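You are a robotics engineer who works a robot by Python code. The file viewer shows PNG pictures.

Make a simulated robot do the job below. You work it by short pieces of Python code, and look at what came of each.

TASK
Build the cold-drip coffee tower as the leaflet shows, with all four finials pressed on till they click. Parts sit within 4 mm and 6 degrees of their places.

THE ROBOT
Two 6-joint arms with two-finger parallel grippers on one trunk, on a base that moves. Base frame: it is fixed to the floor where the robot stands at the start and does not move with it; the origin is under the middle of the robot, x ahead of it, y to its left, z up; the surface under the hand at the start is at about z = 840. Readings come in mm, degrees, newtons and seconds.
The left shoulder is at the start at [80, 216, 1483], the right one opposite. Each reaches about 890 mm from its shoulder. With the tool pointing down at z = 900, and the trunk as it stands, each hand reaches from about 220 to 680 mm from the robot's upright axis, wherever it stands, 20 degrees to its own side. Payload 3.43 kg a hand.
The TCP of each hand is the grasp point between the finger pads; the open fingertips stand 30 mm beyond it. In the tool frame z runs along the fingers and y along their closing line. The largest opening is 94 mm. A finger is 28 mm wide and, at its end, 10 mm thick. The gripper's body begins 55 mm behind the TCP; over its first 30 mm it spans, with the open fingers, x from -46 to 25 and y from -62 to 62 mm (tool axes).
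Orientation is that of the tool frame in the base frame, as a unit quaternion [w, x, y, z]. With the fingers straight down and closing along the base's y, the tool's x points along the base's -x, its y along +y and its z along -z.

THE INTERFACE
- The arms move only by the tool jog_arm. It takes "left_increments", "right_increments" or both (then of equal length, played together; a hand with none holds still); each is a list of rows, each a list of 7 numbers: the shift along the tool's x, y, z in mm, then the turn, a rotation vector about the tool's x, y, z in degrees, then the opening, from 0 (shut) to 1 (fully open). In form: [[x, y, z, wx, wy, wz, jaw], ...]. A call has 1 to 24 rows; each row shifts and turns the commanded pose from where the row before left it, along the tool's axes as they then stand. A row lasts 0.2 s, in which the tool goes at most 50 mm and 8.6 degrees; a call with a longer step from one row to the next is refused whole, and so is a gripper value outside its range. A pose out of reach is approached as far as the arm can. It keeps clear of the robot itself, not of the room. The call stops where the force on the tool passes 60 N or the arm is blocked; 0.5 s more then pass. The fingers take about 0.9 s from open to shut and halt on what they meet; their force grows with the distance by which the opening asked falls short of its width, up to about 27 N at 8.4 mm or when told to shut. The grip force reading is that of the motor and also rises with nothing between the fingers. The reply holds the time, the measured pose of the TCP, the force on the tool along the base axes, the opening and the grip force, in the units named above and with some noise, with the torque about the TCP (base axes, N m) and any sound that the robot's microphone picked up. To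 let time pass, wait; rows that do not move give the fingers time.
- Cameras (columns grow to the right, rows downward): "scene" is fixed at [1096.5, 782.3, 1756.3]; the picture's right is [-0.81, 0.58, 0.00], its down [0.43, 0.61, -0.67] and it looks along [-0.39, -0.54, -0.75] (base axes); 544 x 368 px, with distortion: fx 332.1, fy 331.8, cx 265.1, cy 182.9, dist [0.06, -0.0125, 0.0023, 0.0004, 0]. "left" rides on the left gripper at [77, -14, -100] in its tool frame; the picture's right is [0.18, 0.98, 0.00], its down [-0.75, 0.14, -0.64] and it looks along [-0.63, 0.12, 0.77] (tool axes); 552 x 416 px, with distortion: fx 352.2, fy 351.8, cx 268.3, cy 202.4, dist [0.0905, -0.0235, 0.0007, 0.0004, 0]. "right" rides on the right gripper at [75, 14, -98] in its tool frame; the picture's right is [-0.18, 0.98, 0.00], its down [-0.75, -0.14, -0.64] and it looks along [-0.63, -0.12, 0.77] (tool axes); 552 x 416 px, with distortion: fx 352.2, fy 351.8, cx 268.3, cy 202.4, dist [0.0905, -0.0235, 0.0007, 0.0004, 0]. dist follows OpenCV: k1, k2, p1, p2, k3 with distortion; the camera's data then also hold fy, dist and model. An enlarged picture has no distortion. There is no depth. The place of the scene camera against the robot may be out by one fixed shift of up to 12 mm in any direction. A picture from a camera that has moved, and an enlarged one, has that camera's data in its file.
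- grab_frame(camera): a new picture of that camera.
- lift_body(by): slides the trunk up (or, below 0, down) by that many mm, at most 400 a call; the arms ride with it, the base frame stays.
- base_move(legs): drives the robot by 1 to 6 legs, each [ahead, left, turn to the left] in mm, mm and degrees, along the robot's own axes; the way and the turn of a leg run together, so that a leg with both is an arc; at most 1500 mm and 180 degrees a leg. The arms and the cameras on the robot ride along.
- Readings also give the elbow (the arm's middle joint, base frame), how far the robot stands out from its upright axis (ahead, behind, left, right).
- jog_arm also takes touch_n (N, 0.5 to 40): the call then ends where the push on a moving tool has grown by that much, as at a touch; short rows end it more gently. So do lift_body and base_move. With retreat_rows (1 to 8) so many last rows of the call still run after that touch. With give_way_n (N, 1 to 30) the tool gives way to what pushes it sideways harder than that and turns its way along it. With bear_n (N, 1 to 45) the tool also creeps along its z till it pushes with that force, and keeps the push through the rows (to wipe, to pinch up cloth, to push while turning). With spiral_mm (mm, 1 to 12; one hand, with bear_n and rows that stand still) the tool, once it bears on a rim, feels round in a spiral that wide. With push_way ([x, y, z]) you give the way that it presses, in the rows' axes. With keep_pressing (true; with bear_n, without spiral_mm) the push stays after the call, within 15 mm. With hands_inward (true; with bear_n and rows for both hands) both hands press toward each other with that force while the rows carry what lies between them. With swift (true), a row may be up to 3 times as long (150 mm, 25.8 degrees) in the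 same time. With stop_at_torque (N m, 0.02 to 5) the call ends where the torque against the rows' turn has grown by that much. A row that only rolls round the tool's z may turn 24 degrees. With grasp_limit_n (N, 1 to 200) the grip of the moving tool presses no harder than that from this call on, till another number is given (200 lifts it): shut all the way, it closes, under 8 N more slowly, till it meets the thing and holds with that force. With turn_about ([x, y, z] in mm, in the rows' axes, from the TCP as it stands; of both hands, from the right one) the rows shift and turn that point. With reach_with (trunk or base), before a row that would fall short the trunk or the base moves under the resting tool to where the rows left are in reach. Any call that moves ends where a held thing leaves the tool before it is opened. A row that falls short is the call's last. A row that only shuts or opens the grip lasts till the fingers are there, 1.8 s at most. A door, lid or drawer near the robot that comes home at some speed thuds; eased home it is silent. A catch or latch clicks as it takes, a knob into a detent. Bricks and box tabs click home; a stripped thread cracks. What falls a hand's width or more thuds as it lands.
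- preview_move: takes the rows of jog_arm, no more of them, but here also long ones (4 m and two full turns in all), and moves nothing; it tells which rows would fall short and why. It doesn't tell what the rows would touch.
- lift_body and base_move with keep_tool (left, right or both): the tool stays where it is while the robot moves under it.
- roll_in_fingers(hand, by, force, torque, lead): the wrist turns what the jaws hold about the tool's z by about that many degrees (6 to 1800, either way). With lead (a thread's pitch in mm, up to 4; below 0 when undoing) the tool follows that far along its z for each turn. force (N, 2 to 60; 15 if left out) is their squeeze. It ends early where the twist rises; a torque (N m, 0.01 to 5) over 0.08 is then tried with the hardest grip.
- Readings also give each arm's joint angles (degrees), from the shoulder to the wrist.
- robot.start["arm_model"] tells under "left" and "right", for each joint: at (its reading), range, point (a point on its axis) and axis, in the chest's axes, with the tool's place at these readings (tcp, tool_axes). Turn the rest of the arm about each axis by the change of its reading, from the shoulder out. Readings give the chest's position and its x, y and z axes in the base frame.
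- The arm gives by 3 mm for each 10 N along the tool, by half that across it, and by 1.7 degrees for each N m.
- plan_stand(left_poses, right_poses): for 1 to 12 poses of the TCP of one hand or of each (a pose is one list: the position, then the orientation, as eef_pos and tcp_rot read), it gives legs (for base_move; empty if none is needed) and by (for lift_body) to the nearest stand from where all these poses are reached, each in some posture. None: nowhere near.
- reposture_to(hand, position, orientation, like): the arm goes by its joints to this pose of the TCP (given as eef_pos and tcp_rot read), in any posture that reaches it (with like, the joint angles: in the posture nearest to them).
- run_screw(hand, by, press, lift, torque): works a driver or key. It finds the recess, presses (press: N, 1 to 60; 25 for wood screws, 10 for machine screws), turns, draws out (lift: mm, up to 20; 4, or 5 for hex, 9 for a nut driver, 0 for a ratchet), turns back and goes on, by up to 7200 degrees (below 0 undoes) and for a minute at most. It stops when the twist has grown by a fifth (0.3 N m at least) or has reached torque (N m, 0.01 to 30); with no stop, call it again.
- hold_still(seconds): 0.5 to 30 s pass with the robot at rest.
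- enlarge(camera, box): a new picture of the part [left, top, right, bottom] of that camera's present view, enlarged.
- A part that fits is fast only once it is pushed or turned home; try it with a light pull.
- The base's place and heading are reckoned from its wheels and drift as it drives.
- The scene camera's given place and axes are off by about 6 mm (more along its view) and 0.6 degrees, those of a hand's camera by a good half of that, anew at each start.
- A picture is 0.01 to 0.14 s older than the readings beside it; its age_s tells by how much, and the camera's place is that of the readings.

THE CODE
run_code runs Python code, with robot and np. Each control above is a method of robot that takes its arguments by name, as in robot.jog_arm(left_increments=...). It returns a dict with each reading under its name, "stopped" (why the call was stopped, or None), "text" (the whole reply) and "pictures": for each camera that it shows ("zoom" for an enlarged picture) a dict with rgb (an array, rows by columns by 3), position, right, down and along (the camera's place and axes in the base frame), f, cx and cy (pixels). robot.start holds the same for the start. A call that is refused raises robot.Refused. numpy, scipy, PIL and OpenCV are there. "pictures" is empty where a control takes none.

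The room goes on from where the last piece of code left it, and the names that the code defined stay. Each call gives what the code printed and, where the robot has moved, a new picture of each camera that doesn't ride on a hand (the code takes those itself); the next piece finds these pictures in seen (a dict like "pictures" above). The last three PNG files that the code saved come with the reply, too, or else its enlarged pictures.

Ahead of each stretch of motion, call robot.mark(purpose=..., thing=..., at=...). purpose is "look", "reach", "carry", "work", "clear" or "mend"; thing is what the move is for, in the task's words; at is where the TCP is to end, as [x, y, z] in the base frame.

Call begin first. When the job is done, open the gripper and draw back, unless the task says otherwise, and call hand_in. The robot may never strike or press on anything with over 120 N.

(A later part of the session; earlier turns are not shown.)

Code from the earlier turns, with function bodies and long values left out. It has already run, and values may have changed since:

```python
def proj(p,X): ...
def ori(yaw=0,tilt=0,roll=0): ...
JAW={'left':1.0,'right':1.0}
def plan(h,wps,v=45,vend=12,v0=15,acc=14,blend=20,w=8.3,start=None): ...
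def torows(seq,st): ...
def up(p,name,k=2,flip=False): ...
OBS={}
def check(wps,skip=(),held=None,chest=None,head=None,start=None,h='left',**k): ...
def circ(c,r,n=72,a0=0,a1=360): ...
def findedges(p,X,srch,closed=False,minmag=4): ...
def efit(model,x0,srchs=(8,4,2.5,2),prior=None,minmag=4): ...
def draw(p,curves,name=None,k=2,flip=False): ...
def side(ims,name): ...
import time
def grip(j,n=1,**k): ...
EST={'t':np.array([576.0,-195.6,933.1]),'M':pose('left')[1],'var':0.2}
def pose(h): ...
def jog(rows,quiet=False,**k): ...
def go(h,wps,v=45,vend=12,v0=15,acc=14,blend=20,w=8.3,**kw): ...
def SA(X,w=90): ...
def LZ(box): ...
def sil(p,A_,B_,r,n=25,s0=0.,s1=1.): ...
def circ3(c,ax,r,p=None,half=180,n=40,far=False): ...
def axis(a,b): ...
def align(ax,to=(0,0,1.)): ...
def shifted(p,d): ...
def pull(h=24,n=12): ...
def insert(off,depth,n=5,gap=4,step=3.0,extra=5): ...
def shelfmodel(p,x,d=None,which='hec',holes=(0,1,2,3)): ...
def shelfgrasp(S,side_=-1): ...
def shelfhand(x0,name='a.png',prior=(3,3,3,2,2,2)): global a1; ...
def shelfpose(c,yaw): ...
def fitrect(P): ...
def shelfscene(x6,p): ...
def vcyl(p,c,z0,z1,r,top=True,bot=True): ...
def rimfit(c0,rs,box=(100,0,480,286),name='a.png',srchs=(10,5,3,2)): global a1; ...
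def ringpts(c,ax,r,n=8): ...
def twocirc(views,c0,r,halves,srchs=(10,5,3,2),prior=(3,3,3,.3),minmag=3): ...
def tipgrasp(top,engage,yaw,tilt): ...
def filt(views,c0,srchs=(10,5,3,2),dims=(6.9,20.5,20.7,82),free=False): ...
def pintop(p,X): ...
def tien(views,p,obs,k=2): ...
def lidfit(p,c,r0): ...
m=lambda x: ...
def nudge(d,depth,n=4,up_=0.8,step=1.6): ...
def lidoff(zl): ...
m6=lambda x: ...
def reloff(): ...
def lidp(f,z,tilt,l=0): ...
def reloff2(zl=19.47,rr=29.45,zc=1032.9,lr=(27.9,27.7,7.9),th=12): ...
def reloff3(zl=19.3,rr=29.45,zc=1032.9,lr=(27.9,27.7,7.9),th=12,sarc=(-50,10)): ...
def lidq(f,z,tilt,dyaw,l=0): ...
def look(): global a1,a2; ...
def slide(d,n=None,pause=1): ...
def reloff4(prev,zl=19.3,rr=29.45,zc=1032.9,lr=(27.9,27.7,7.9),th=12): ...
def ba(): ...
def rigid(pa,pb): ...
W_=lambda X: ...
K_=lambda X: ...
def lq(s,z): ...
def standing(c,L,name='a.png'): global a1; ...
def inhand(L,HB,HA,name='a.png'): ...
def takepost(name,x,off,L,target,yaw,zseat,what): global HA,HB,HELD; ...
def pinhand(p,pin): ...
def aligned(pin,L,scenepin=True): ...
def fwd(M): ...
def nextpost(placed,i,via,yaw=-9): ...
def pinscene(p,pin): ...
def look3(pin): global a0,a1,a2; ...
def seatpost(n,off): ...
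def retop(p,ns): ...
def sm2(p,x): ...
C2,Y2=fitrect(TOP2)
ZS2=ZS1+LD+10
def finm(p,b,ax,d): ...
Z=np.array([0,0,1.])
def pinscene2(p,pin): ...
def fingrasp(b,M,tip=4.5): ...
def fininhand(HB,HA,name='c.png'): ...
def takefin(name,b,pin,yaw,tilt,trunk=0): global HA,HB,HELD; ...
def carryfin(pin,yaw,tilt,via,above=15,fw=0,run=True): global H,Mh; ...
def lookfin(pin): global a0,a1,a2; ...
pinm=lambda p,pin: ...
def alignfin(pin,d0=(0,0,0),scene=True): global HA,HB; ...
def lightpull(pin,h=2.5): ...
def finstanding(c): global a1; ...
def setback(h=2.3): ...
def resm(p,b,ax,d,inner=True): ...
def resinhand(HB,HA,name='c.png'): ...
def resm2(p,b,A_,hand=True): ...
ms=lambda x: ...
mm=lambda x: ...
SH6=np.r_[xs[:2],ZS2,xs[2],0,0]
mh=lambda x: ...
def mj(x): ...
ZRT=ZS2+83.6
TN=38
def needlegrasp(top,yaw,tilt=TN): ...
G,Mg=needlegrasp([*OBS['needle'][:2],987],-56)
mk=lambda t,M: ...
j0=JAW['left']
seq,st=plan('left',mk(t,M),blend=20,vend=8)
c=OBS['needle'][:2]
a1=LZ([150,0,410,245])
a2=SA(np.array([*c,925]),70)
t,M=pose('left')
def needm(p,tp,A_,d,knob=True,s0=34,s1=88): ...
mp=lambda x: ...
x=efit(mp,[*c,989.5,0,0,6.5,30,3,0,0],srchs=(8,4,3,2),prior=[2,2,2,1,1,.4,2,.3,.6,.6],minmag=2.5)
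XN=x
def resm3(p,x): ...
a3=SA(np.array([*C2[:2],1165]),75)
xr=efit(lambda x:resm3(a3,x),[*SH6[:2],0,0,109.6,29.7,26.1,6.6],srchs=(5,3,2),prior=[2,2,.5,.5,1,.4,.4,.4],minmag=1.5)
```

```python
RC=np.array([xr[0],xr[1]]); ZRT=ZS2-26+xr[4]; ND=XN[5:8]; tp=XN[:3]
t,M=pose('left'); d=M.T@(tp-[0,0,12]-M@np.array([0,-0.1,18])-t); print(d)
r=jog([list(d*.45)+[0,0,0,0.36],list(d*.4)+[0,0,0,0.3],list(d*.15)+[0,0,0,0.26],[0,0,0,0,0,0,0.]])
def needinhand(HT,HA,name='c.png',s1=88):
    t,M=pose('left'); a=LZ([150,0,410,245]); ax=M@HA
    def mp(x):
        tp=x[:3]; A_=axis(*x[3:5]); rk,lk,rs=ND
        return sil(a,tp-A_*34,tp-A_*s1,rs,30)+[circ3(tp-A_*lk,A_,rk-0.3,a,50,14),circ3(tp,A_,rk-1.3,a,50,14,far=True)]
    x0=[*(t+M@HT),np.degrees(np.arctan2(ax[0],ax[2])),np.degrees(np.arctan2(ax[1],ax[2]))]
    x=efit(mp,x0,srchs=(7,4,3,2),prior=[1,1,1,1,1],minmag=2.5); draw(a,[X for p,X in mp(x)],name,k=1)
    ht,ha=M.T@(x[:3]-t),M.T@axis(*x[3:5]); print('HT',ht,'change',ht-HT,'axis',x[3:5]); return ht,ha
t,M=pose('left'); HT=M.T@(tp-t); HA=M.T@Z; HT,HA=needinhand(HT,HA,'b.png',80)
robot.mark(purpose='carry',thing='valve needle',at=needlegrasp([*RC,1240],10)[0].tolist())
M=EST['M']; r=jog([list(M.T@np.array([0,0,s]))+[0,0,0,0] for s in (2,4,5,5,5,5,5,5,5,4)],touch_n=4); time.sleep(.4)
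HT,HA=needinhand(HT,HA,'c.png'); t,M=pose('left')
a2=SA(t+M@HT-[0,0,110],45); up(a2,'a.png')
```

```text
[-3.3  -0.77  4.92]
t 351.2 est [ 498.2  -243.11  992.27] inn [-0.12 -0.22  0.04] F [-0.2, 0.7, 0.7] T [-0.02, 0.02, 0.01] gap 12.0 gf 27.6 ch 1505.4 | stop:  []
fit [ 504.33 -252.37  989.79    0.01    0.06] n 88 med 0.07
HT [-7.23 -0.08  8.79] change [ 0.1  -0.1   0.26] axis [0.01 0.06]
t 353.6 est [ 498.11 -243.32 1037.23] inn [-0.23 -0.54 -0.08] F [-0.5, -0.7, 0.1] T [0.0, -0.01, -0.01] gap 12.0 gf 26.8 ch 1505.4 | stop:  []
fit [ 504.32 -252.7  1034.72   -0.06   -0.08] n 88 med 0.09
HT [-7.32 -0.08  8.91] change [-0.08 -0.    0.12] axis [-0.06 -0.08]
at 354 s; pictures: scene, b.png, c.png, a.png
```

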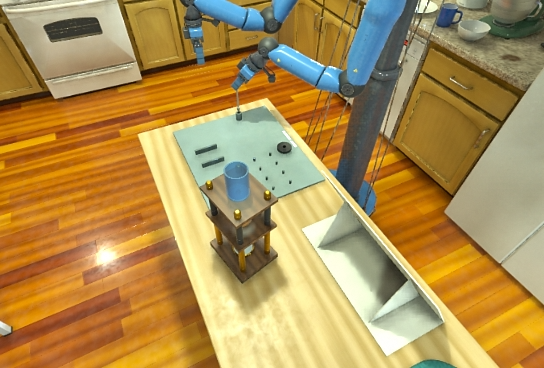

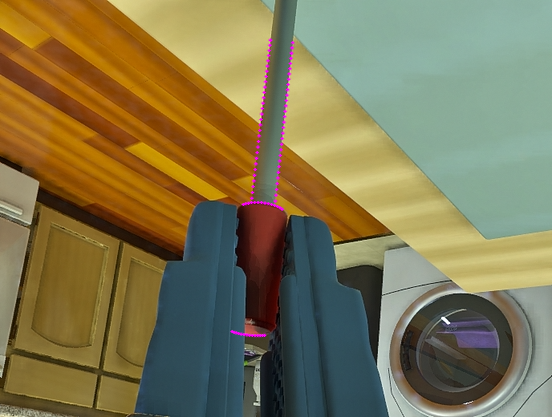

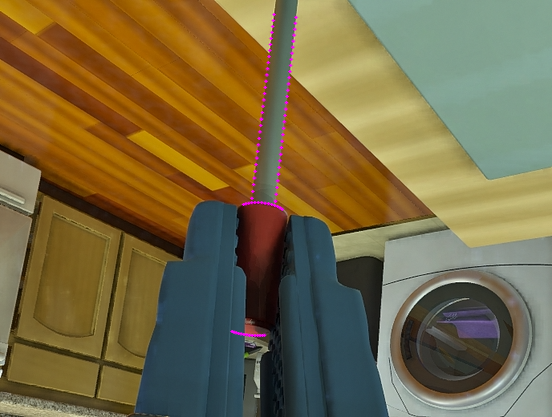

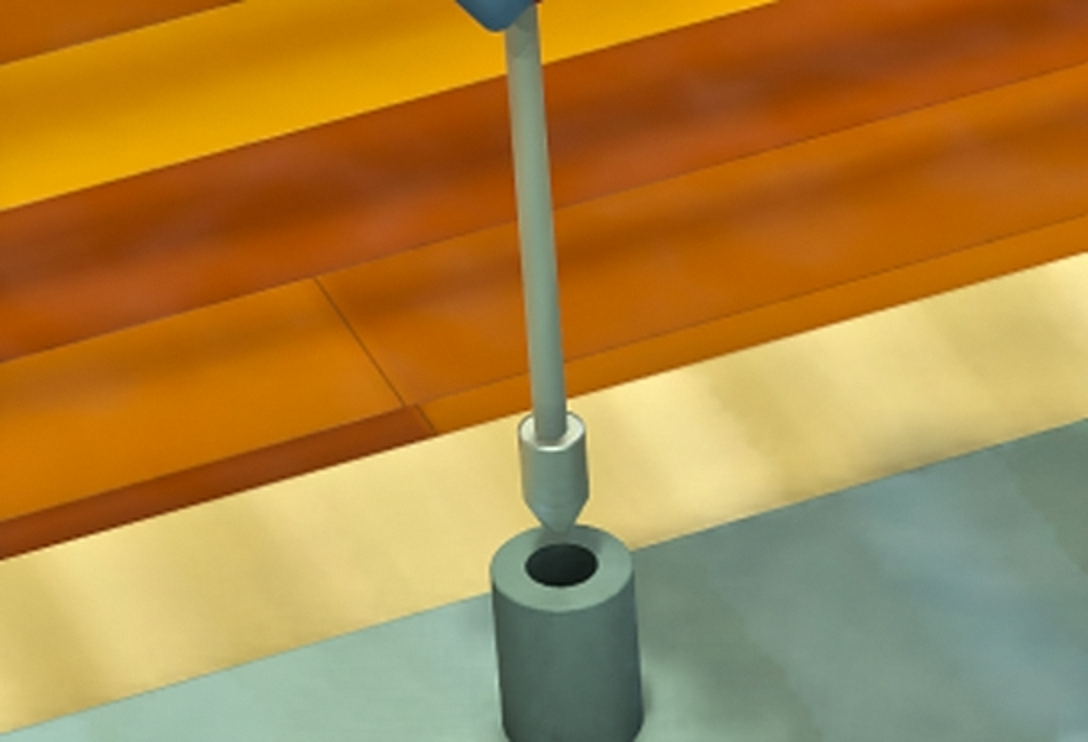

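```python
tp=t+M@HT; ss=np.arange(90,150,0.1); uv=proj(a2,tp-ss[:,None]*Z)
for nm,v in (('foot top',430),('cone start',497),('tip',536)):
    i=np.argmin(np.abs((uv[:,1]+.5)*2-.5-v)); print(nm,round(ss[i],1),(uv[i]+.5)*2-.5)
print('px per mm',np.linalg.norm(proj(a2,tp-[0,0,120]+np.array(a2['right']))-proj(a2,tp-[0,0,120]))*2)
LN=141.
HELD=(np.array([HT-HA*s for s in np.linspace(30,LN-3,14)]),6)
Mh=ori(6,TN); Mh=align(Mh@HA)@Mh
def npose(z): return np.array([*RC,z+LN])-Mh@HT
H=npose(ZRT+14); print(H)
W=[([600,-150,1150],ori(-42,TN)),([800,110,1330],ori(-8,TN+1)),([835,235,H[2]+2],ori(3,TN)),(H,Mh)]
check(W,held=HELD,blend=30,v=42,vend=7,acc=10,v0=12)
seq,st=plan('left',W,blend=30,v=42,vend=7,acc=10,v0=12); print(robot.preview_move(left_increments=torows(seq,st))['text'])
```

```text
foot top 122.6 [549.46 430.17]
cone start 137.0 [554.49 496.97]
tip 145.5 [557.43 535.93]
px per mm 5.612912452359183
[ 833.73  311.11 1364.3 ]
rows 22 ikerr 0.0 {'arm': (138, 'needle', 0), 'body': (101, 'needle', 0), 'cam': (128, 'needle', 0), 'fing': (25, 'needle', 0), 'held': (-5, 'needle', 0)} J4 106.0 127.0 J6min -114.0 qend [  34.65   43.83    0.    106.01    5.86 -112.06   -5.05]
every row is in reach
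at 354 s; pictures: scene
```

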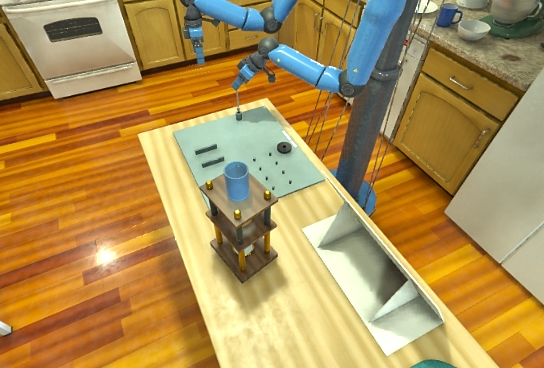

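```python
LN=143.; OBS['needle'][2]=12.5; OBS['needle'][4]=886; OBS['holder']=OBS.pop('needle')
HELD=(np.array([HT-HA*s for s in np.linspace(30,LN-5,14)]),6)
H=npose(ZRT+12)
W=[([590,-160,1150],ori(-43,TN)),([800,110,1330],ori(-8,TN+1)),([833,235,H[2]+1],ori(3,TN+.5)),(H,Mh)]
check(W,held=HELD,blend=30,v=42,vend=9,acc=10,v0=12)
seq,st=plan('left',W,blend=30,v=42,vend=9,acc=10,v0=12); pv=robot.preview_move(left_increments=torows(seq,st))['text']; print(pv); assert 'every row' in pv
r=go('left',W,blend=30,v=42,vend=9,acc=10,v0=12); time.sleep(.6)
HT,HA=needinhand(HT,HA,'c.png'); t,M=pose('left'); tp=t+M@HT; ax=M@HA
a2=SA(np.array([*RC,1240]),80); draw(a2,[X for p,X in needm(a2,tp,ax,ND,False,40,120)]+[circ(tp-ax*LN,2,12),circ(tp-ax*122,5.8,24)],'a.png',k=2)
```

```text
rows 22 ikerr 0.0 {'arm': (155, 'leaflet', 21), 'body': (186, 'resT', 16), 'cam': (193, 'resT', 21), 'fing': (127, 'resT', 21), 'held': (11, 'resT', 21)} J4 106.0 127.0 J6min -114.0 qend [  34.65   43.83    0.    106.01    5.86 -112.06   -5.05]
every row is in reach
t 358.4 est [ 832.32  313.54 1363.11] inn [-1.41  2.44 -1.19] F [-0.3, -0.4, -1.1] T [0.0, -0.03, 0.01] gap 12.0 gf 26.9 ch 1505.4 | stop:  []
fit [ 843.79  314.59 1360.53   -0.17   -0.03] n 88 med 0.07
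HT [-7.45 -0.17  9.16] change [-0.13 -0.1   0.25] axis [-0.17 -0.03]
at 358 s; pictures: scene, c.png, a.png
```

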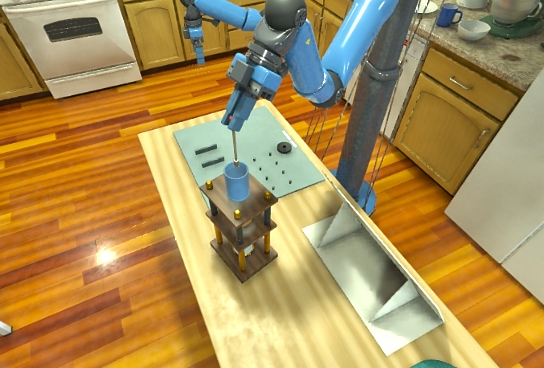

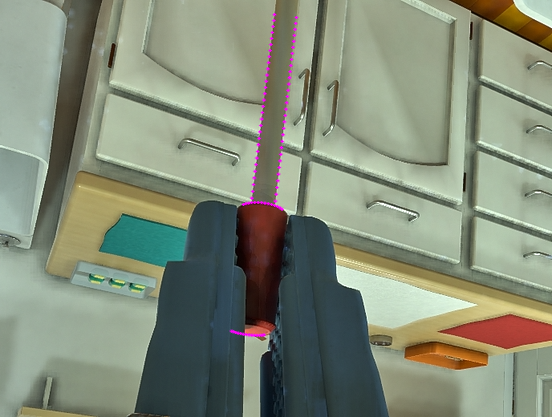

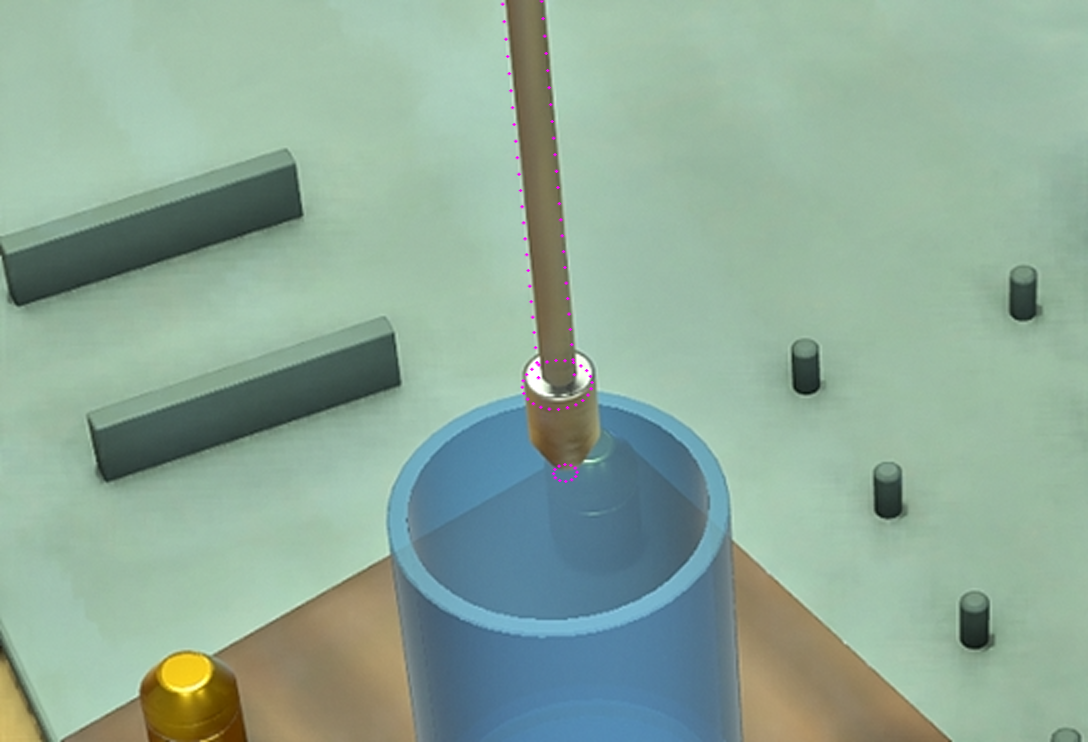

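```python
LN=141.; ZF=ZS2+4
t,M=pose('left'); tip=t+M@HT-M@HA*LN; d=np.array([*RC,ZF+12])-tip; d[1]+=0.7; d[0]+=0.7; print(d)
r=go('left',[(t+d,M)],v=26,vend=6,acc=9,v0=10); time.sleep(.6)
t,M=pose('left'); tp=t+M@HT; ax=M@HA
a1=LZ([150,0,410,245]); a2=SA(np.array([*RC,1175]),75); a3=SA(np.array([*RC,1140]),30)
nm=lambda p,tp,ax:needm(p,tp,ax,ND,False,40,116)+[circ3(tp-ax*LN,ax,1.5,p,180,12),circ3(tp-ax*120,ax,5.8,p,180,24)]
draw(a1,[X for p,X in resm3(a1,xr)],'a.png',k=2)
side([draw(a2,[X for p,X in nm(a2,tp,ax)],k=1),draw(a3,[X for p,X in nm(a3,tp,ax)]+[circ([*RC,ZF],6.64,24)],k=1)],'b.png')
```

```text
[  1.43  -1.75 -80.08]
t 359.9 est [ 833.45  311.3  1283.27] inn [-0.48 -0.79  0.39] F [0.0, -0.3, -0.8] T [-0.01, -0.01, 0.02] gap 11.8 gf 27.2 ch 1505.4 | stop:  []
at 360 s; pictures: scene, a.png, b.png
```

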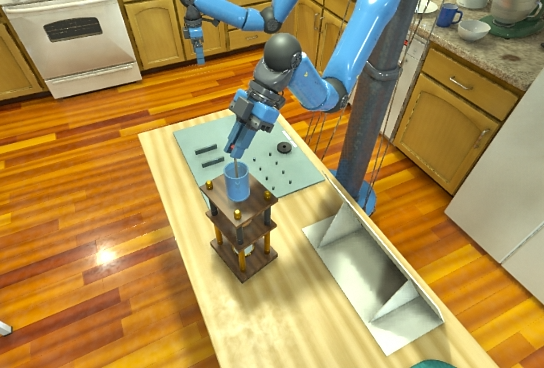

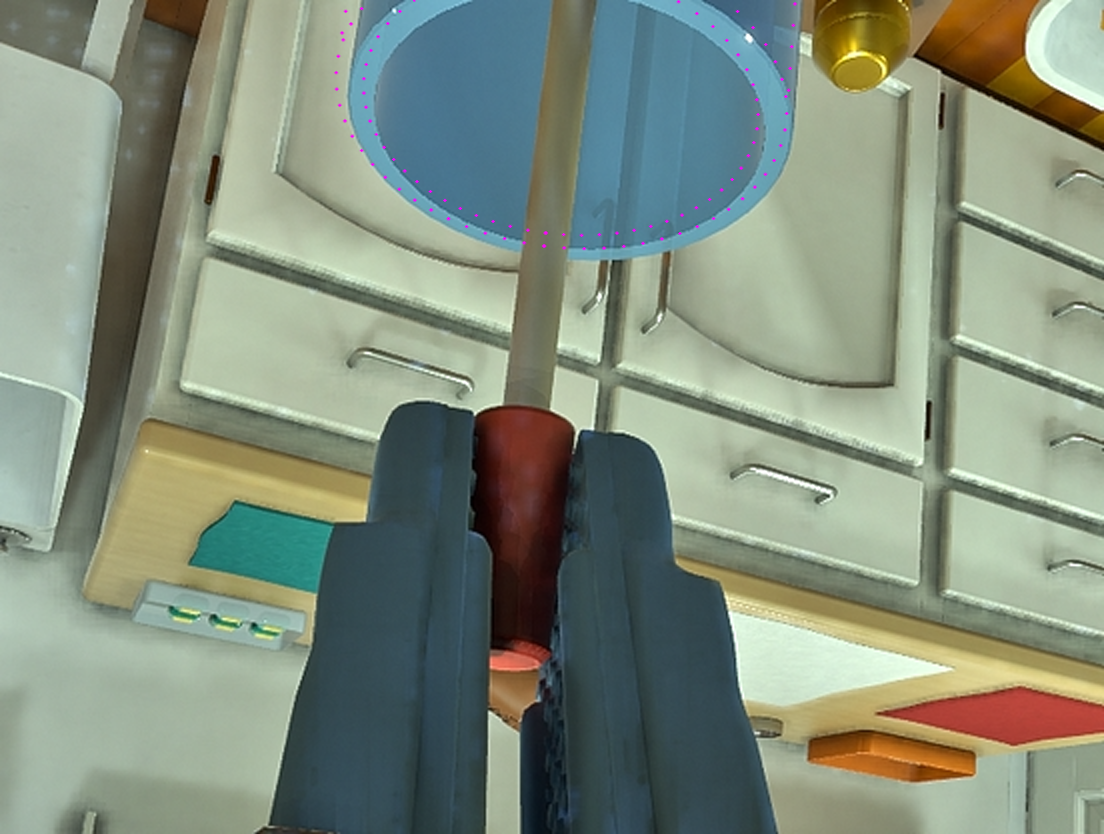

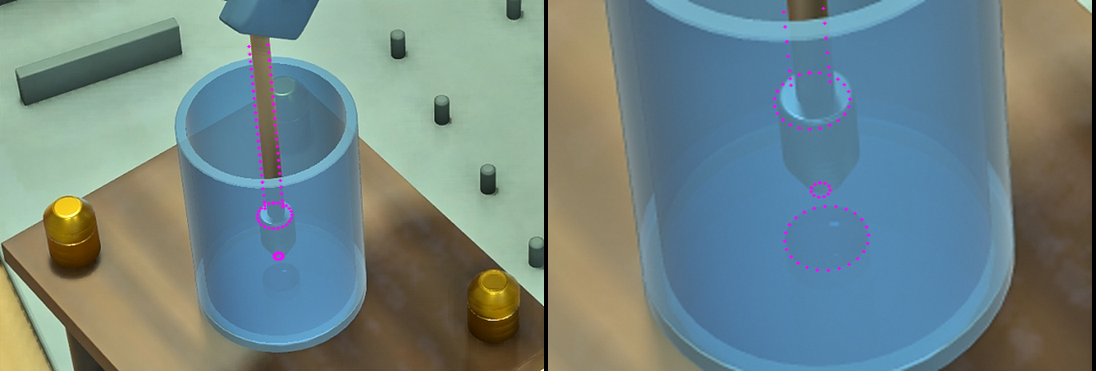

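```python
for p in (a1,a2,a3): findedges(p,circ(tp,3),2)
rt=np.array([*RC,ZRT])
def mj(x):
    d=x[5:8]; p=shifted(a1,d); T_=x[:3]; A_=axis(*x[3:5]); rk,lk,rs=ND
    o=[circ3(rt,Z,29.58,p,130,50,far=True),circ3(rt,Z,26.0,p,130,50,far=True)]+sil(p,T_-A_*34,T_-A_*88,rs,30)+[circ3(T_-A_*lk,A_,rk-0.3,p,50,14),circ3(T_,A_,rk-1.3,p,50,14,far=True)]
    o+=sil(a2,T_-A_*48,T_-A_*100,rs,24)+sil(a3,T_-A_*(x[8]+1),T_-A_*(x[8]+10),x[9],10)+[circ3(T_-A_*x[8],A_,x[9],a3,180,30)]
    return o
xj=efit(mj,[tp[0]-1,tp[1]-1,tp[2]-0.5,0,0,-1,-1,-0.5,120,6],srchs=(7,4,2.5,2),prior=[2,2,2,.5,.5,2,2,2,2,.4],minmag=1.5)
tip=xj[:3]-axis(*xj[3:5])*LN; off=np.array([*RC,ZF])-tip; print('off',off,'top off',RC-xj[:2])
c=mj(xj); side([draw(shifted(a1,xj[5:8]),[X for p,X in c if p['f']==a1['f']],k=1),draw(a3,[X for p,X in c if p is a3],k=1)],'a.png')
```

```text
fit [ 843.4   310.63 1279.84   -0.08   -0.01   -1.53   -1.76   -0.89  120.44    5.41] n 263 med 0.17
off [  1.35   1.57 -11.38] top off [1.53 1.58]
at 360 s; pictures: a.png
```

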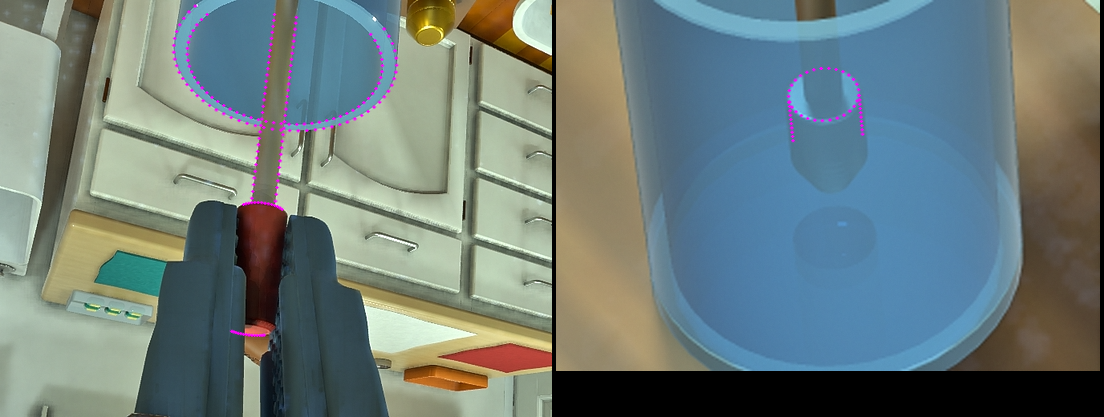

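```python
EST['t']=EST['t']+xj[5:8]
r=insert([1.2,1.55,off[2]],30,n=3,extra=8,step=3.0); time.sleep(.3)
t,M=pose('left'); HT2,HA2=needinhand(HT,HA,'c.png',70); tp=t+M@HT2; ax=M@HA2
a2=SA(np.array([*RC,1165]),80); a3=SA(np.array([*RC,1120]),30)
side([draw(a2,[X for p,X in nm(a2,tp,ax)],k=1),a3['rgb']],'b.png')
```

```text
t 363.4 est [ 834.27  311.94 1245.17] inn None F [-0.2, -0.8, 0.9] T [0.01, -0.02, 0.02] gap 11.8 gf 27.3 ch 1505.3 | stop: stopped in row 15 (left hand): the force on the tool changed by as much as was asked []
past the top by 25.8 of 30
fit [ 845.99  313.05 1242.43    0.02   -0.1 ] n 86 med 0.07
HT [-7.58 -0.15  9.41] change [-0.13  0.02  0.26] axis [ 0.02 -0.1 ]
at 363 s; pictures: scene, c.png, b.png
```

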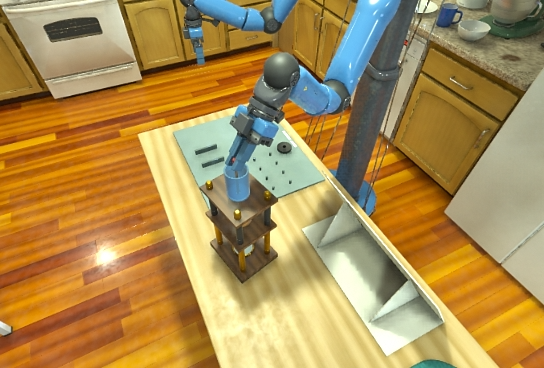

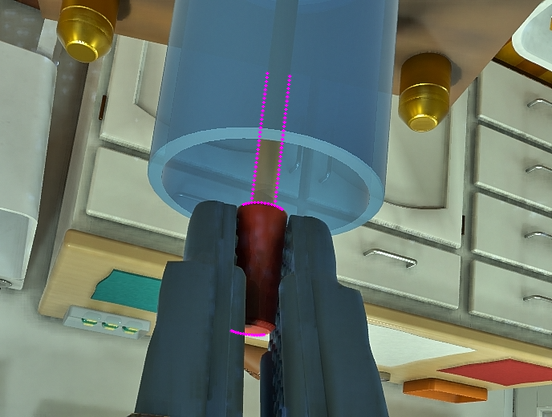

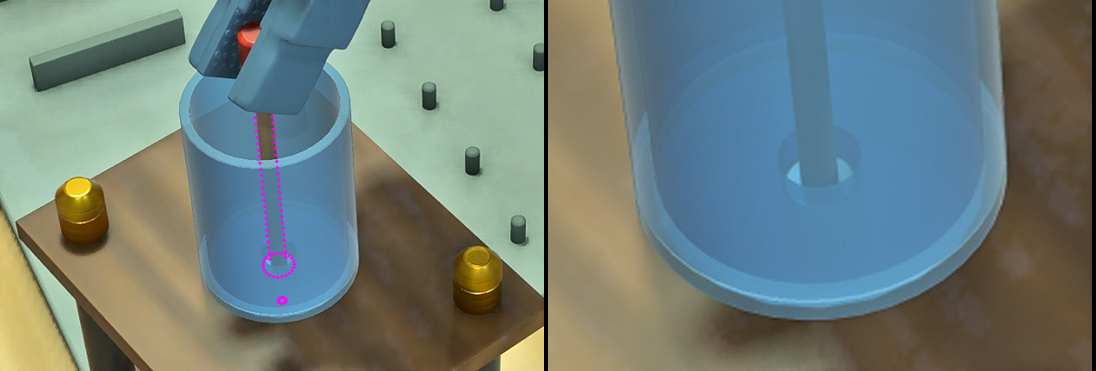

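```python
ZNT=1242.4; OBS['needleT']=np.array([*RC,6.5,1123,ZNT])
t,M=pose('left'); TL=25
def lidgrasp(top,yaw,tilt=TL,th=12.5):
    Mg=ori(yaw,tilt); return np.array(top)-[0,0,th-4.2]-Mg@np.array([6,-0.1,30]),Mg
G,Mg=lidgrasp([*OBS['black'][:2],868.5],-34); print(G,OBS['black'])
mk=lambda t,M:[(t-M[:,2]*42,M,0.35),([700,190,1190],ori(-3,36),0.6),([545,85,1030],ori(-20,29),0.85),(G-Mg[:,2]*30+[0,0,35],Mg,0.85),(G+[0,0,12],Mg,0.85)]
j0=JAW['left']; JAW['left']=0.28; check(mk(t,M)+[(G,Mg,0.65)],skip=('sh2','black'),blend=20)
seq,st=plan('left',mk(t,M)+[(G,Mg,0.65)],blend=20,vend=8); JAW['left']=j0; print(robot.preview_move(left_increments=torows(seq,st))['text'])
c=OBS['black'][:2]; p=SA(np.array([*c,860]),35); draw(p,[circ([*c,868.5],29.15,48),circ([*c,868.5],7.3,24),circ([*c,856],29.15,48)],'a.png',k=2)
```

```text
[457.01  28.1  889.92] [462.96  23.97  29.   852.66 867.66]
rows 17 ikerr 0.0 {'arm': (110, 'needleT', 0), 'body': (75, 'needleT', 0), 'cam': (115, 'needleT', 0), 'fing': (7, 'needleT', 0)} J4 106.0 133.0 J6min -104.0 qend [-17.89 -28.85   0.   108.3   -1.8  -54.51   4.22]
every row is in reach
at 363 s; pictures: scene, a.png
```

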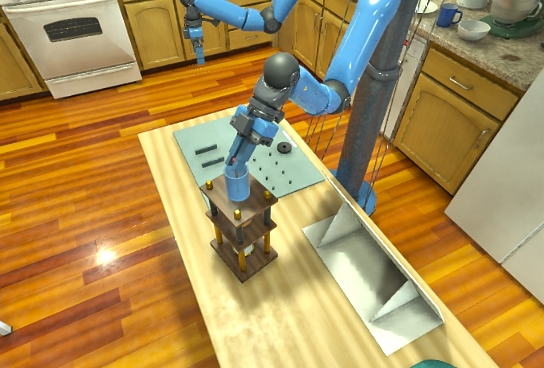

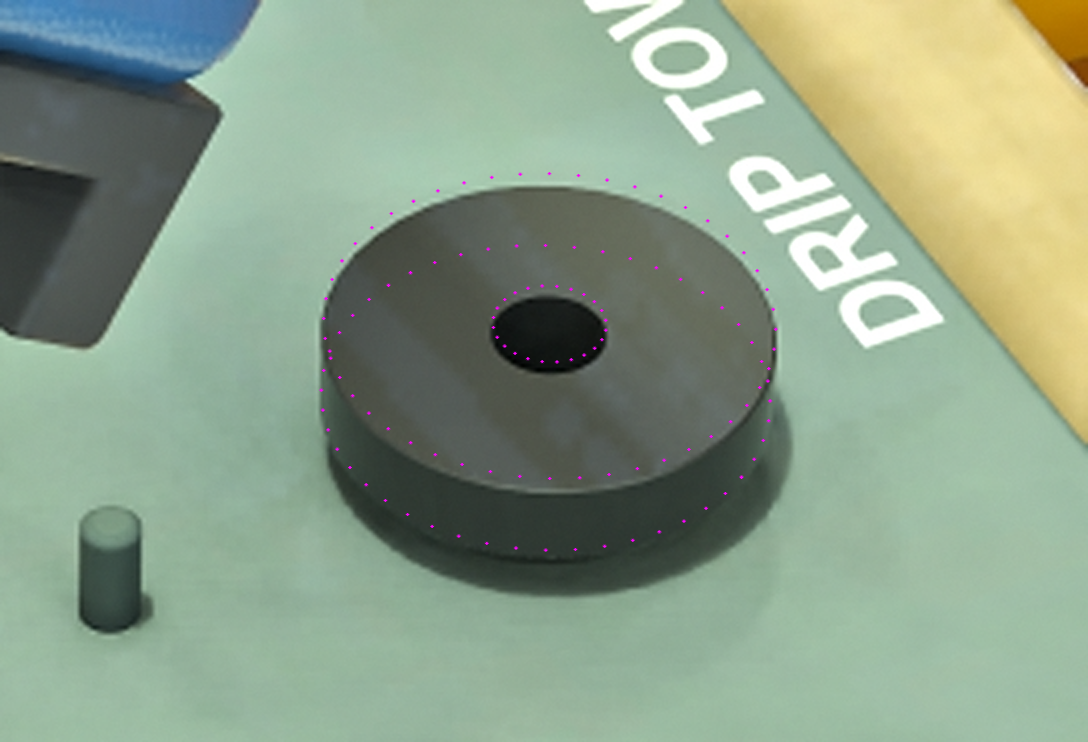

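```python
robot.mark(purpose='clear',thing='valve needle',at=(t-M[:,2]*42).tolist())
r=jog([[0,0,0,0,0,0,j] for j in (0.1,0.17,0.3)]); time.sleep(1.0)
a1=LZ([150,0,410,245]); a2=SA(np.array([*RC,1185]),80); side([a1['rgb'],a2['rgb']],'a.png')
```

```text
t 365.4 est [ 834.1   312.18 1245.22] inn [-0.34  0.48  0.1 ] F [0.6, -0.8, -0.7] T [-0.06, -0.03, -0.01] gap 27.6 gf 0.0 ch 1505.4 | stop:  ['left_mean force: [-0.14, 0.05, 0.32]']
at 365 s; pictures: scene, a.png
```

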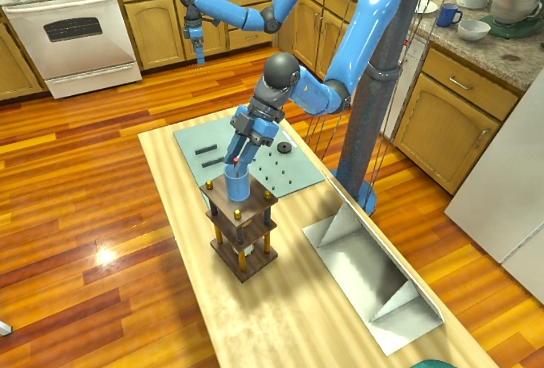

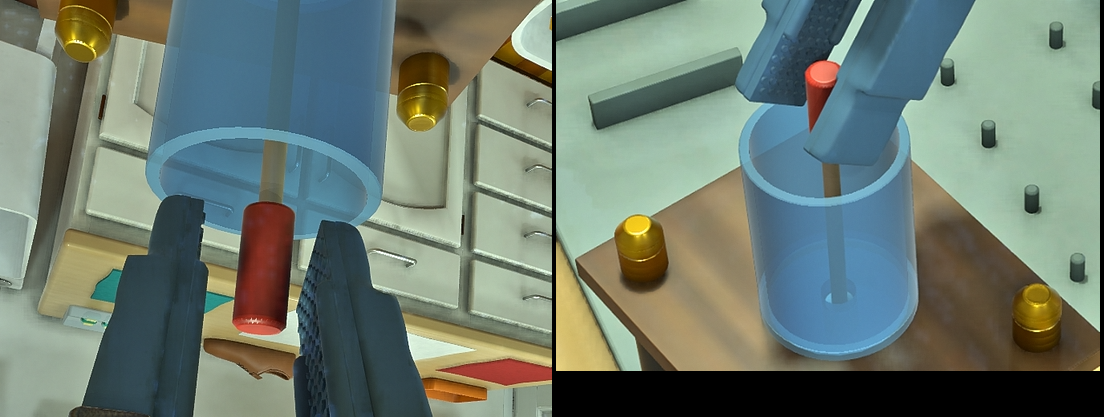

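```python
t,M=pose('left'); G,Mg=lidgrasp([463.7,24.7,867.5],-34)
robot.mark(purpose='reach',thing='black lid',at=G.tolist())
r=go('left',mk(t,M),blend=20,vend=8,v0=12,acc=12); time.sleep(.6)
c=np.array([463.7,24.7]); a1=LZ([130,0,390,196]); a2=SA(np.array([*c,865]),45); a3=SA(np.array([*RC,1185]),80)
draw(a1,[circ([*c,867.5],29.15,48),circ([*c,867.5],7.3,24),circ([*c,855],29.15,48)],'a.png',k=2); side([a2['rgb'],a3['rgb']],'b.png')
```

```text
t 369.5 est [458.24  28.86 901.26] inn [0.74 0.04 0.51] F [0.0, 0.1, 0.3] T [0.01, -0.01, 0.0] gap 79.9 gf 0.0 ch 1505.4 | stop:  []
at 369 s; pictures: scene, a.png, b.png
```

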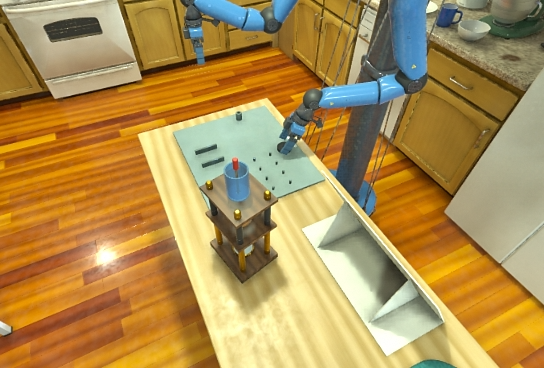

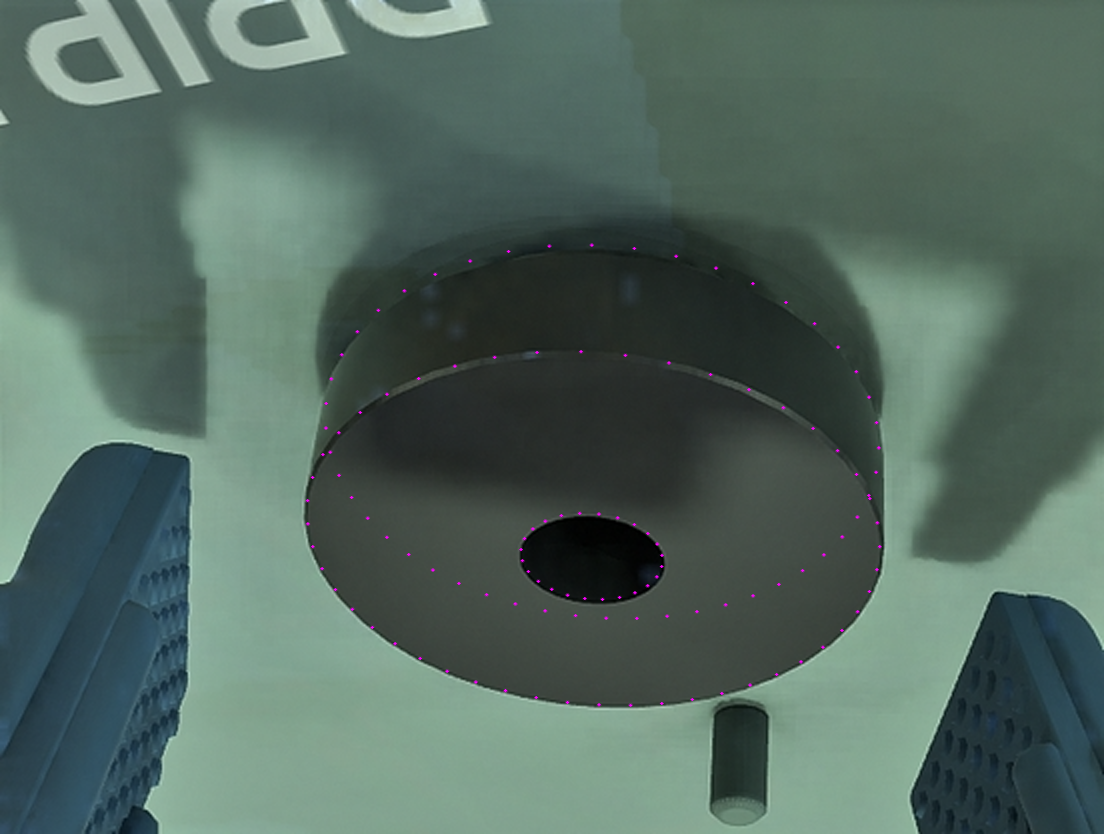

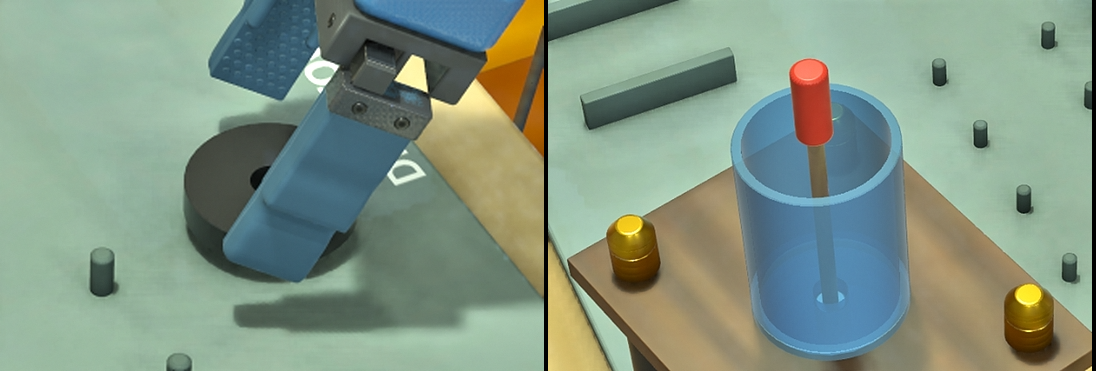

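```python
def lidm(p,top,A_,d,held=False):
    ro,rh,th=d; top=np.array(top,float)
    o=[circ3(top,A_,rh,p,180,36),circ3(top-A_*0.3,A_,ro-0.15,p,60 if held else 85,30,far=True),circ3(top-A_*(th-0.3),A_,ro-0.15,p,58 if held else 70,30)]
    if not held: o+=sil(p,top,top-A_*th,ro,8,0.15,0.85)
    return o
x=efit(lambda x:lidm(a1,x[:3],Z,x[3:]),[*c,867.5,29.25,7.4,12.2],srchs=(5,3,2),prior=[2,2,1,.3,.3,1],minmag=2); XL=x
draw(a1,[X for p,X in lidm(a1,x[:3],Z,x[3:])],'a.png',k=1)
a3=SA(np.array([*RC,1190]),80); a4=SA(np.array([*RC,1222]),42)
xr=efit(lambda x:resm3(a3,x)[:5],xr,srchs=(4,3,2),prior=[2,2,.5,.5,.3,.2,.2,.1],minmag=1.5)
RT=np.array([xr[0],xr[1],ZS2-26])+axis(xr[2],xr[3])*xr[4]; print('rim',RT)
def nfit(x):
    tp=np.array([x[0],x[1],ZNT]); ft=np.array([x[2],x[3],ZNT-120.4]); A_=(tp-ft)/np.linalg.norm(tp-ft); rk,lk,rs=ND
    return sil(a4,tp-A_*3,tp-A_*(lk-2),rk,16)+[circ3(tp-A_*(lk-0.4),A_,rk-0.2,a4,70,18),circ3(tp-A_*1.3,A_,rk,a4,70,18,far=True)]+sil(a3,tp-A_*42,tp-A_*112,rs,24)
xk=efit(nfit,[RC[0],RC[1]+1,*RC],srchs=(8,5,3,2),prior=[3,3,.7,.7],minmag=2); KT=np.array([xk[0],xk[1],ZNT]); print('knob top',KT,'vs rim',KT[:2]-RT[:2])
side([draw(a3,[X for p,X in resm3(a3,xr)[:5]+nfit(xk) if p is a3],k=1),draw(a4,[X for p,X in nfit(xk) if p is a4],k=1)],'b.png')
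```

```text
fit [463.71  24.78 868.01  29.5    7.43  12.2 ] n 114 med 0.12
fit [844.66 312.38  -0.1   -0.14 109.34  29.57  26.01   6.64] n 200 med 0.22
rim [ 844.47  312.11 1206.8 ]
fit [844.82 312.41 845.43 313.02] n 120 med 0.14
knob top [ 844.82  312.41 1242.4 ] vs rim [0.35 0.31]
at 369 s; pictures: a.png, b.png
```

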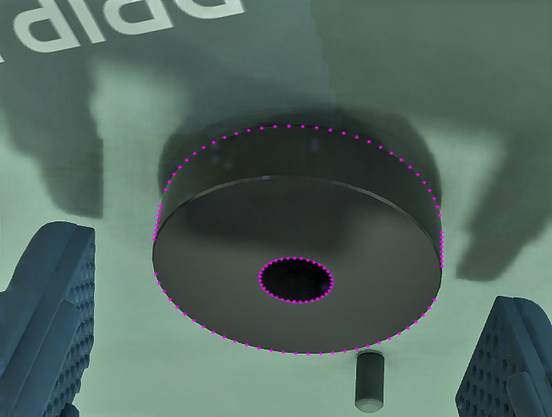

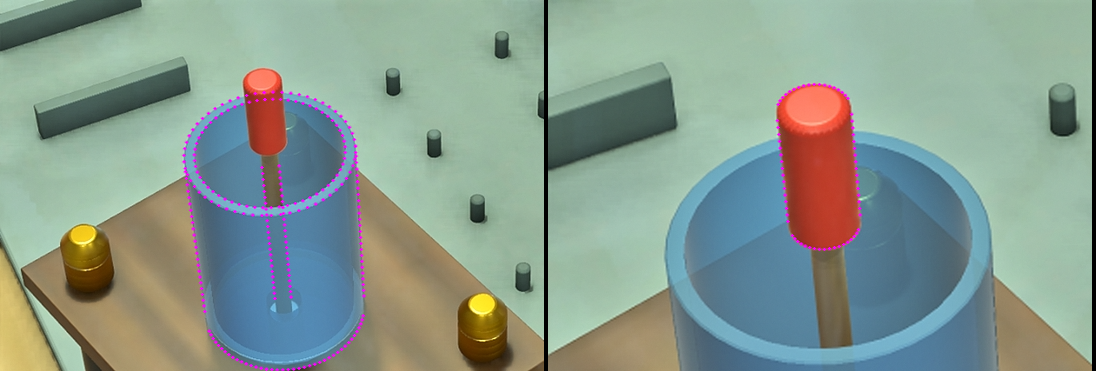

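```python
LDm=XL[3:6]; top=XL[:3]; t,M=pose('left')
d=M.T@(top-[0,0,LDm[2]-4.2]-M@np.array([6,-0.1,30])-t); print(M@d)
r=jog([list(d*.45)+[0,0,0,0.82],list(d*.4)+[0,0,0,0.77],list(d*.15)+[0,0,0,0.73],[0,0,0,0,0,0,0.]])
def lidinhand(HT,HA,name='c.png'):
    t,M=pose('left'); a=LZ([130,20,390,216]); ax=M@HA
    mp=lambda x:lidm(a,x[:3],axis(*x[3:5]),LDm,True)+[circ3(x[:3]-axis(*x[3:5])*0.5,axis(*x[3:5]),LDm[0],a,50,20)]
    x0=[*(t+M@HT),np.degrees(np.arctan2(ax[0],ax[2])),np.degrees(np.arctan2(ax[1],ax[2]))]
    x=efit(mp,x0,srchs=(7,4,3,2),prior=[1.5,1.5,1,2,2],minmag=2); draw(a,[X for p,X in mp(x)],name,k=1)
    ht,ha=M.T@(x[:3]-t),M.T@axis(*x[3:5]); print('HT',ht,'change',ht-HT,'axis',x[3:5])
    print('finger corner above disc bottom',((np.array([13.6,0,30])-ht)@ha+LDm[2]).round(1)); return ht,ha
t,M=pose('left'); HT=M.T@(top-t); HA=M.T@Z; HT,HA=lidinhand(HT,HA,'b.png')
robot.mark(purpose='carry',thing='black lid',at=lidgrasp([*RT[:2],ZRT+12.2],10)[0].tolist())
r=pull(20,n=6); OBS.pop('black'); time.sleep(.3); HT,HA=lidinhand(HT,HA,'c.png')
t,M=pose('left'); up(SA(t+M@HT-[0,0,8],35),'a.png')
```

```text
[ -0.53   0.02 -11.54]
t 371.1 est [457.79  28.78 889.91] inn [ 0.19 -0.23  0.45] F [-1.0, -0.4, 1.1] T [-0.01, -0.03, 0.0] gap 56.8 gf 27.7 ch 1505.4 | stop:  []
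fit [464.03  24.52 867.77   0.14   0.03] n 115 med 0.2
HT [ 2.54 -0.09 23.26] change [-0.27 -0.03  0.39] axis [0.14 0.03]
finger corner above disc bottom 1.4
t 372.8 est [457.55  28.64 909.96] inn [-0.76 -0.46  0.17] F [0.7, 0.1, -0.4] T [-0.01, -0.01, -0.01] gap 56.8 gf 27.0 ch 1505.4 | stop:  []
fit [463.87  24.35 887.77   0.14  -0.  ] n 119 med 0.2
HT [ 2.48 -0.08 23.34] change [-0.06  0.01  0.08] axis [ 0.14 -0.  ]
finger corner above disc bottom 1.4
at 373 s; pictures: scene, b.png, c.png, a.png
```

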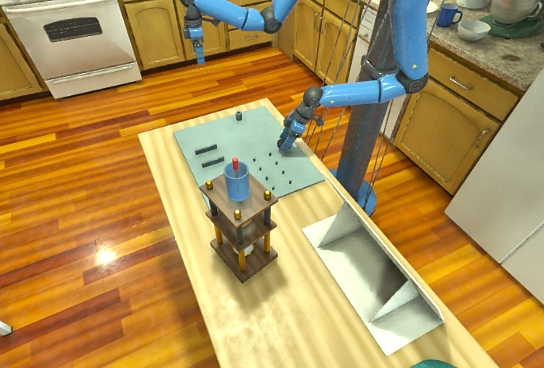

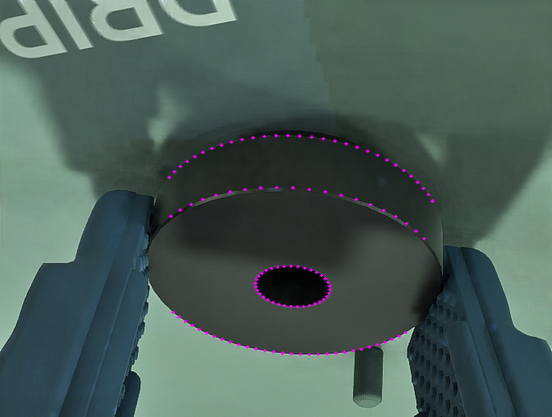

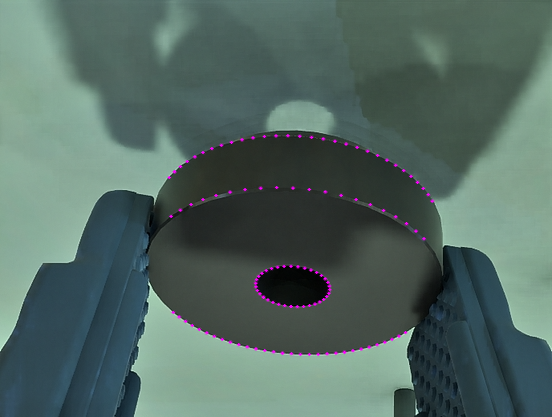

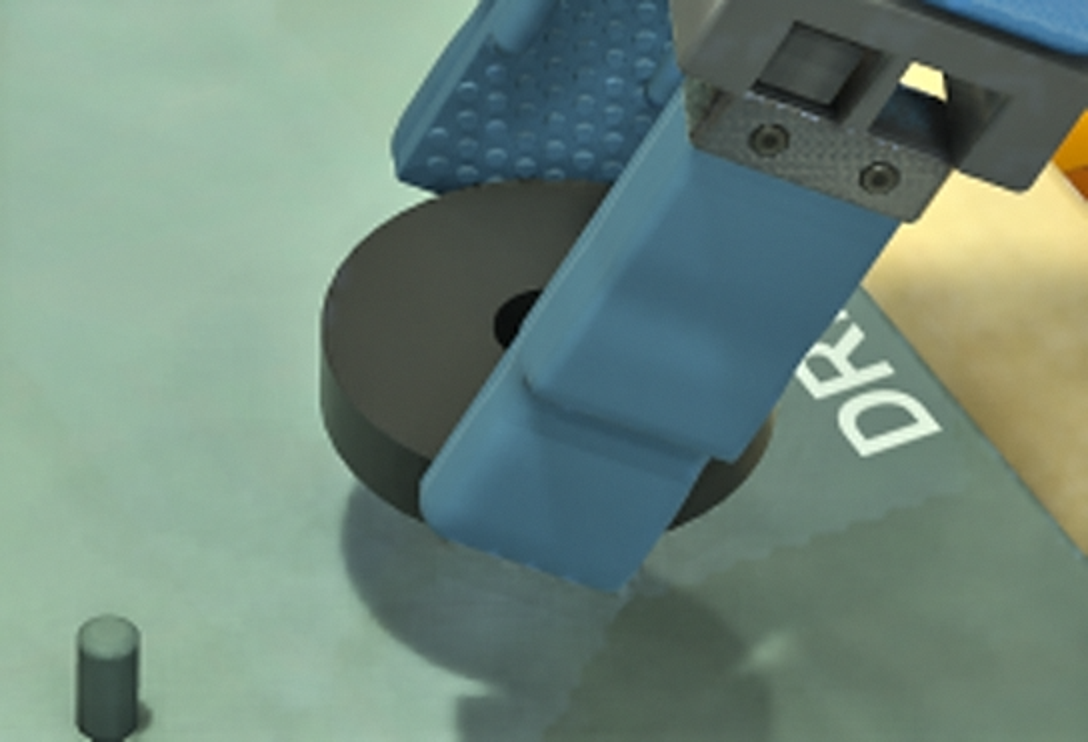

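```python
HL=18.9
HELD=(np.vstack([circ3(HT-HA*s,HA,r_,None,180,20)[1] for s,r_ in ((0,29.5),(12.2,29.5),(HL,25),(HL,12),(HL,1))]),0)
Mh=ori(11,TL); Mh=align(Mh@HA)@Mh; H=np.array([KT[0]+1.0,KT[1]-1,ZNT+10+HL])-Mh@HT; print(H)
W=[([520,45,985],ori(-27,TL+1)),([690,125,1140],ori(-8,TL+3)),([828,205,1280],ori(4,TL+1.5)),([838,262,H[2]+1],ori(8,TL+.5)),(H,Mh)]
check(W,held=HELD,blend=26,v=40,vend=7,acc=10,v0=12)
seq,st=plan('left',W,blend=26,v=40,vend=7,acc=10,v0=12); print(robot.preview_move(left_increments=torows(seq,st))['text'])
```

```text
[ 838.28  309.93 1293.48]
rows 20 ikerr 0.0 {'arm': (138, 'needleT', 19), 'body': (99, 'needleT', 13), 'cam': (131, 'needleT', 19), 'fing': (20, 'needleT', 19), 'held': (10, 'needleT', 17)} J4 96.0 127.0 J6min -114.0 qend [  32.8    42.84    0.     95.8     0.77 -113.45   -1.8 ]
every row is in reach
at 373 s; pictures: scene
```

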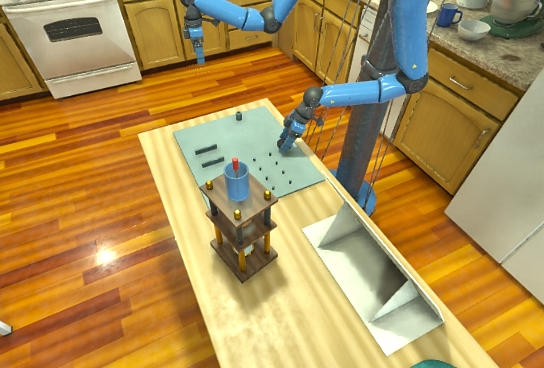

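```python
r=go('left',W,blend=26,v=40,vend=7,acc=10,v0=12); time.sleep(.8)
HT,HA=lidinhand(HT,HA,'c.png'); t,M=pose('left'); top=t+M@HT; ax=M@HA
a1=LZ([130,0,390,216]); a2=SA(np.array([*RC,1240]),75)
knob=lambda p,K,s0=3:sil(p,K-Z*s0,K-Z*28,6.5,10)+[circ3(K-Z*29.8,Z,6.3,p,70,14)]
rim=lambda p:[circ3(RT,Z,29.57,p,180,60),circ3(RT,Z,26.0,p,180,60)]
draw(a1,[X for p,X in knob(a1,KT)+rim(a1)],'a.png',k=2); draw(a2,[X for p,X in knob(a2,KT)+rim(a2)+lidm(a2,top,ax,LDm)],'b.png',k=2)
```

```text
t 377.3 est [ 839.79  311.52 1291.1 ] inn [ 1.52  1.58 -2.37] F [0.0, 1.2, -0.4] T [0.01, 0.01, 0.02] gap 56.8 gf 26.7 ch 1505.4 | stop:  []
fit [ 847.32  312.98 1268.84    0.21   -0.02] n 117 med 0.2
HT [ 2.45 -0.08 23.42] change [-0.04 -0.    0.08] axis [ 0.21 -0.02]
finger corner above disc bottom 1.5
at 377 s; pictures: scene, c.png, a.png, b.png
```

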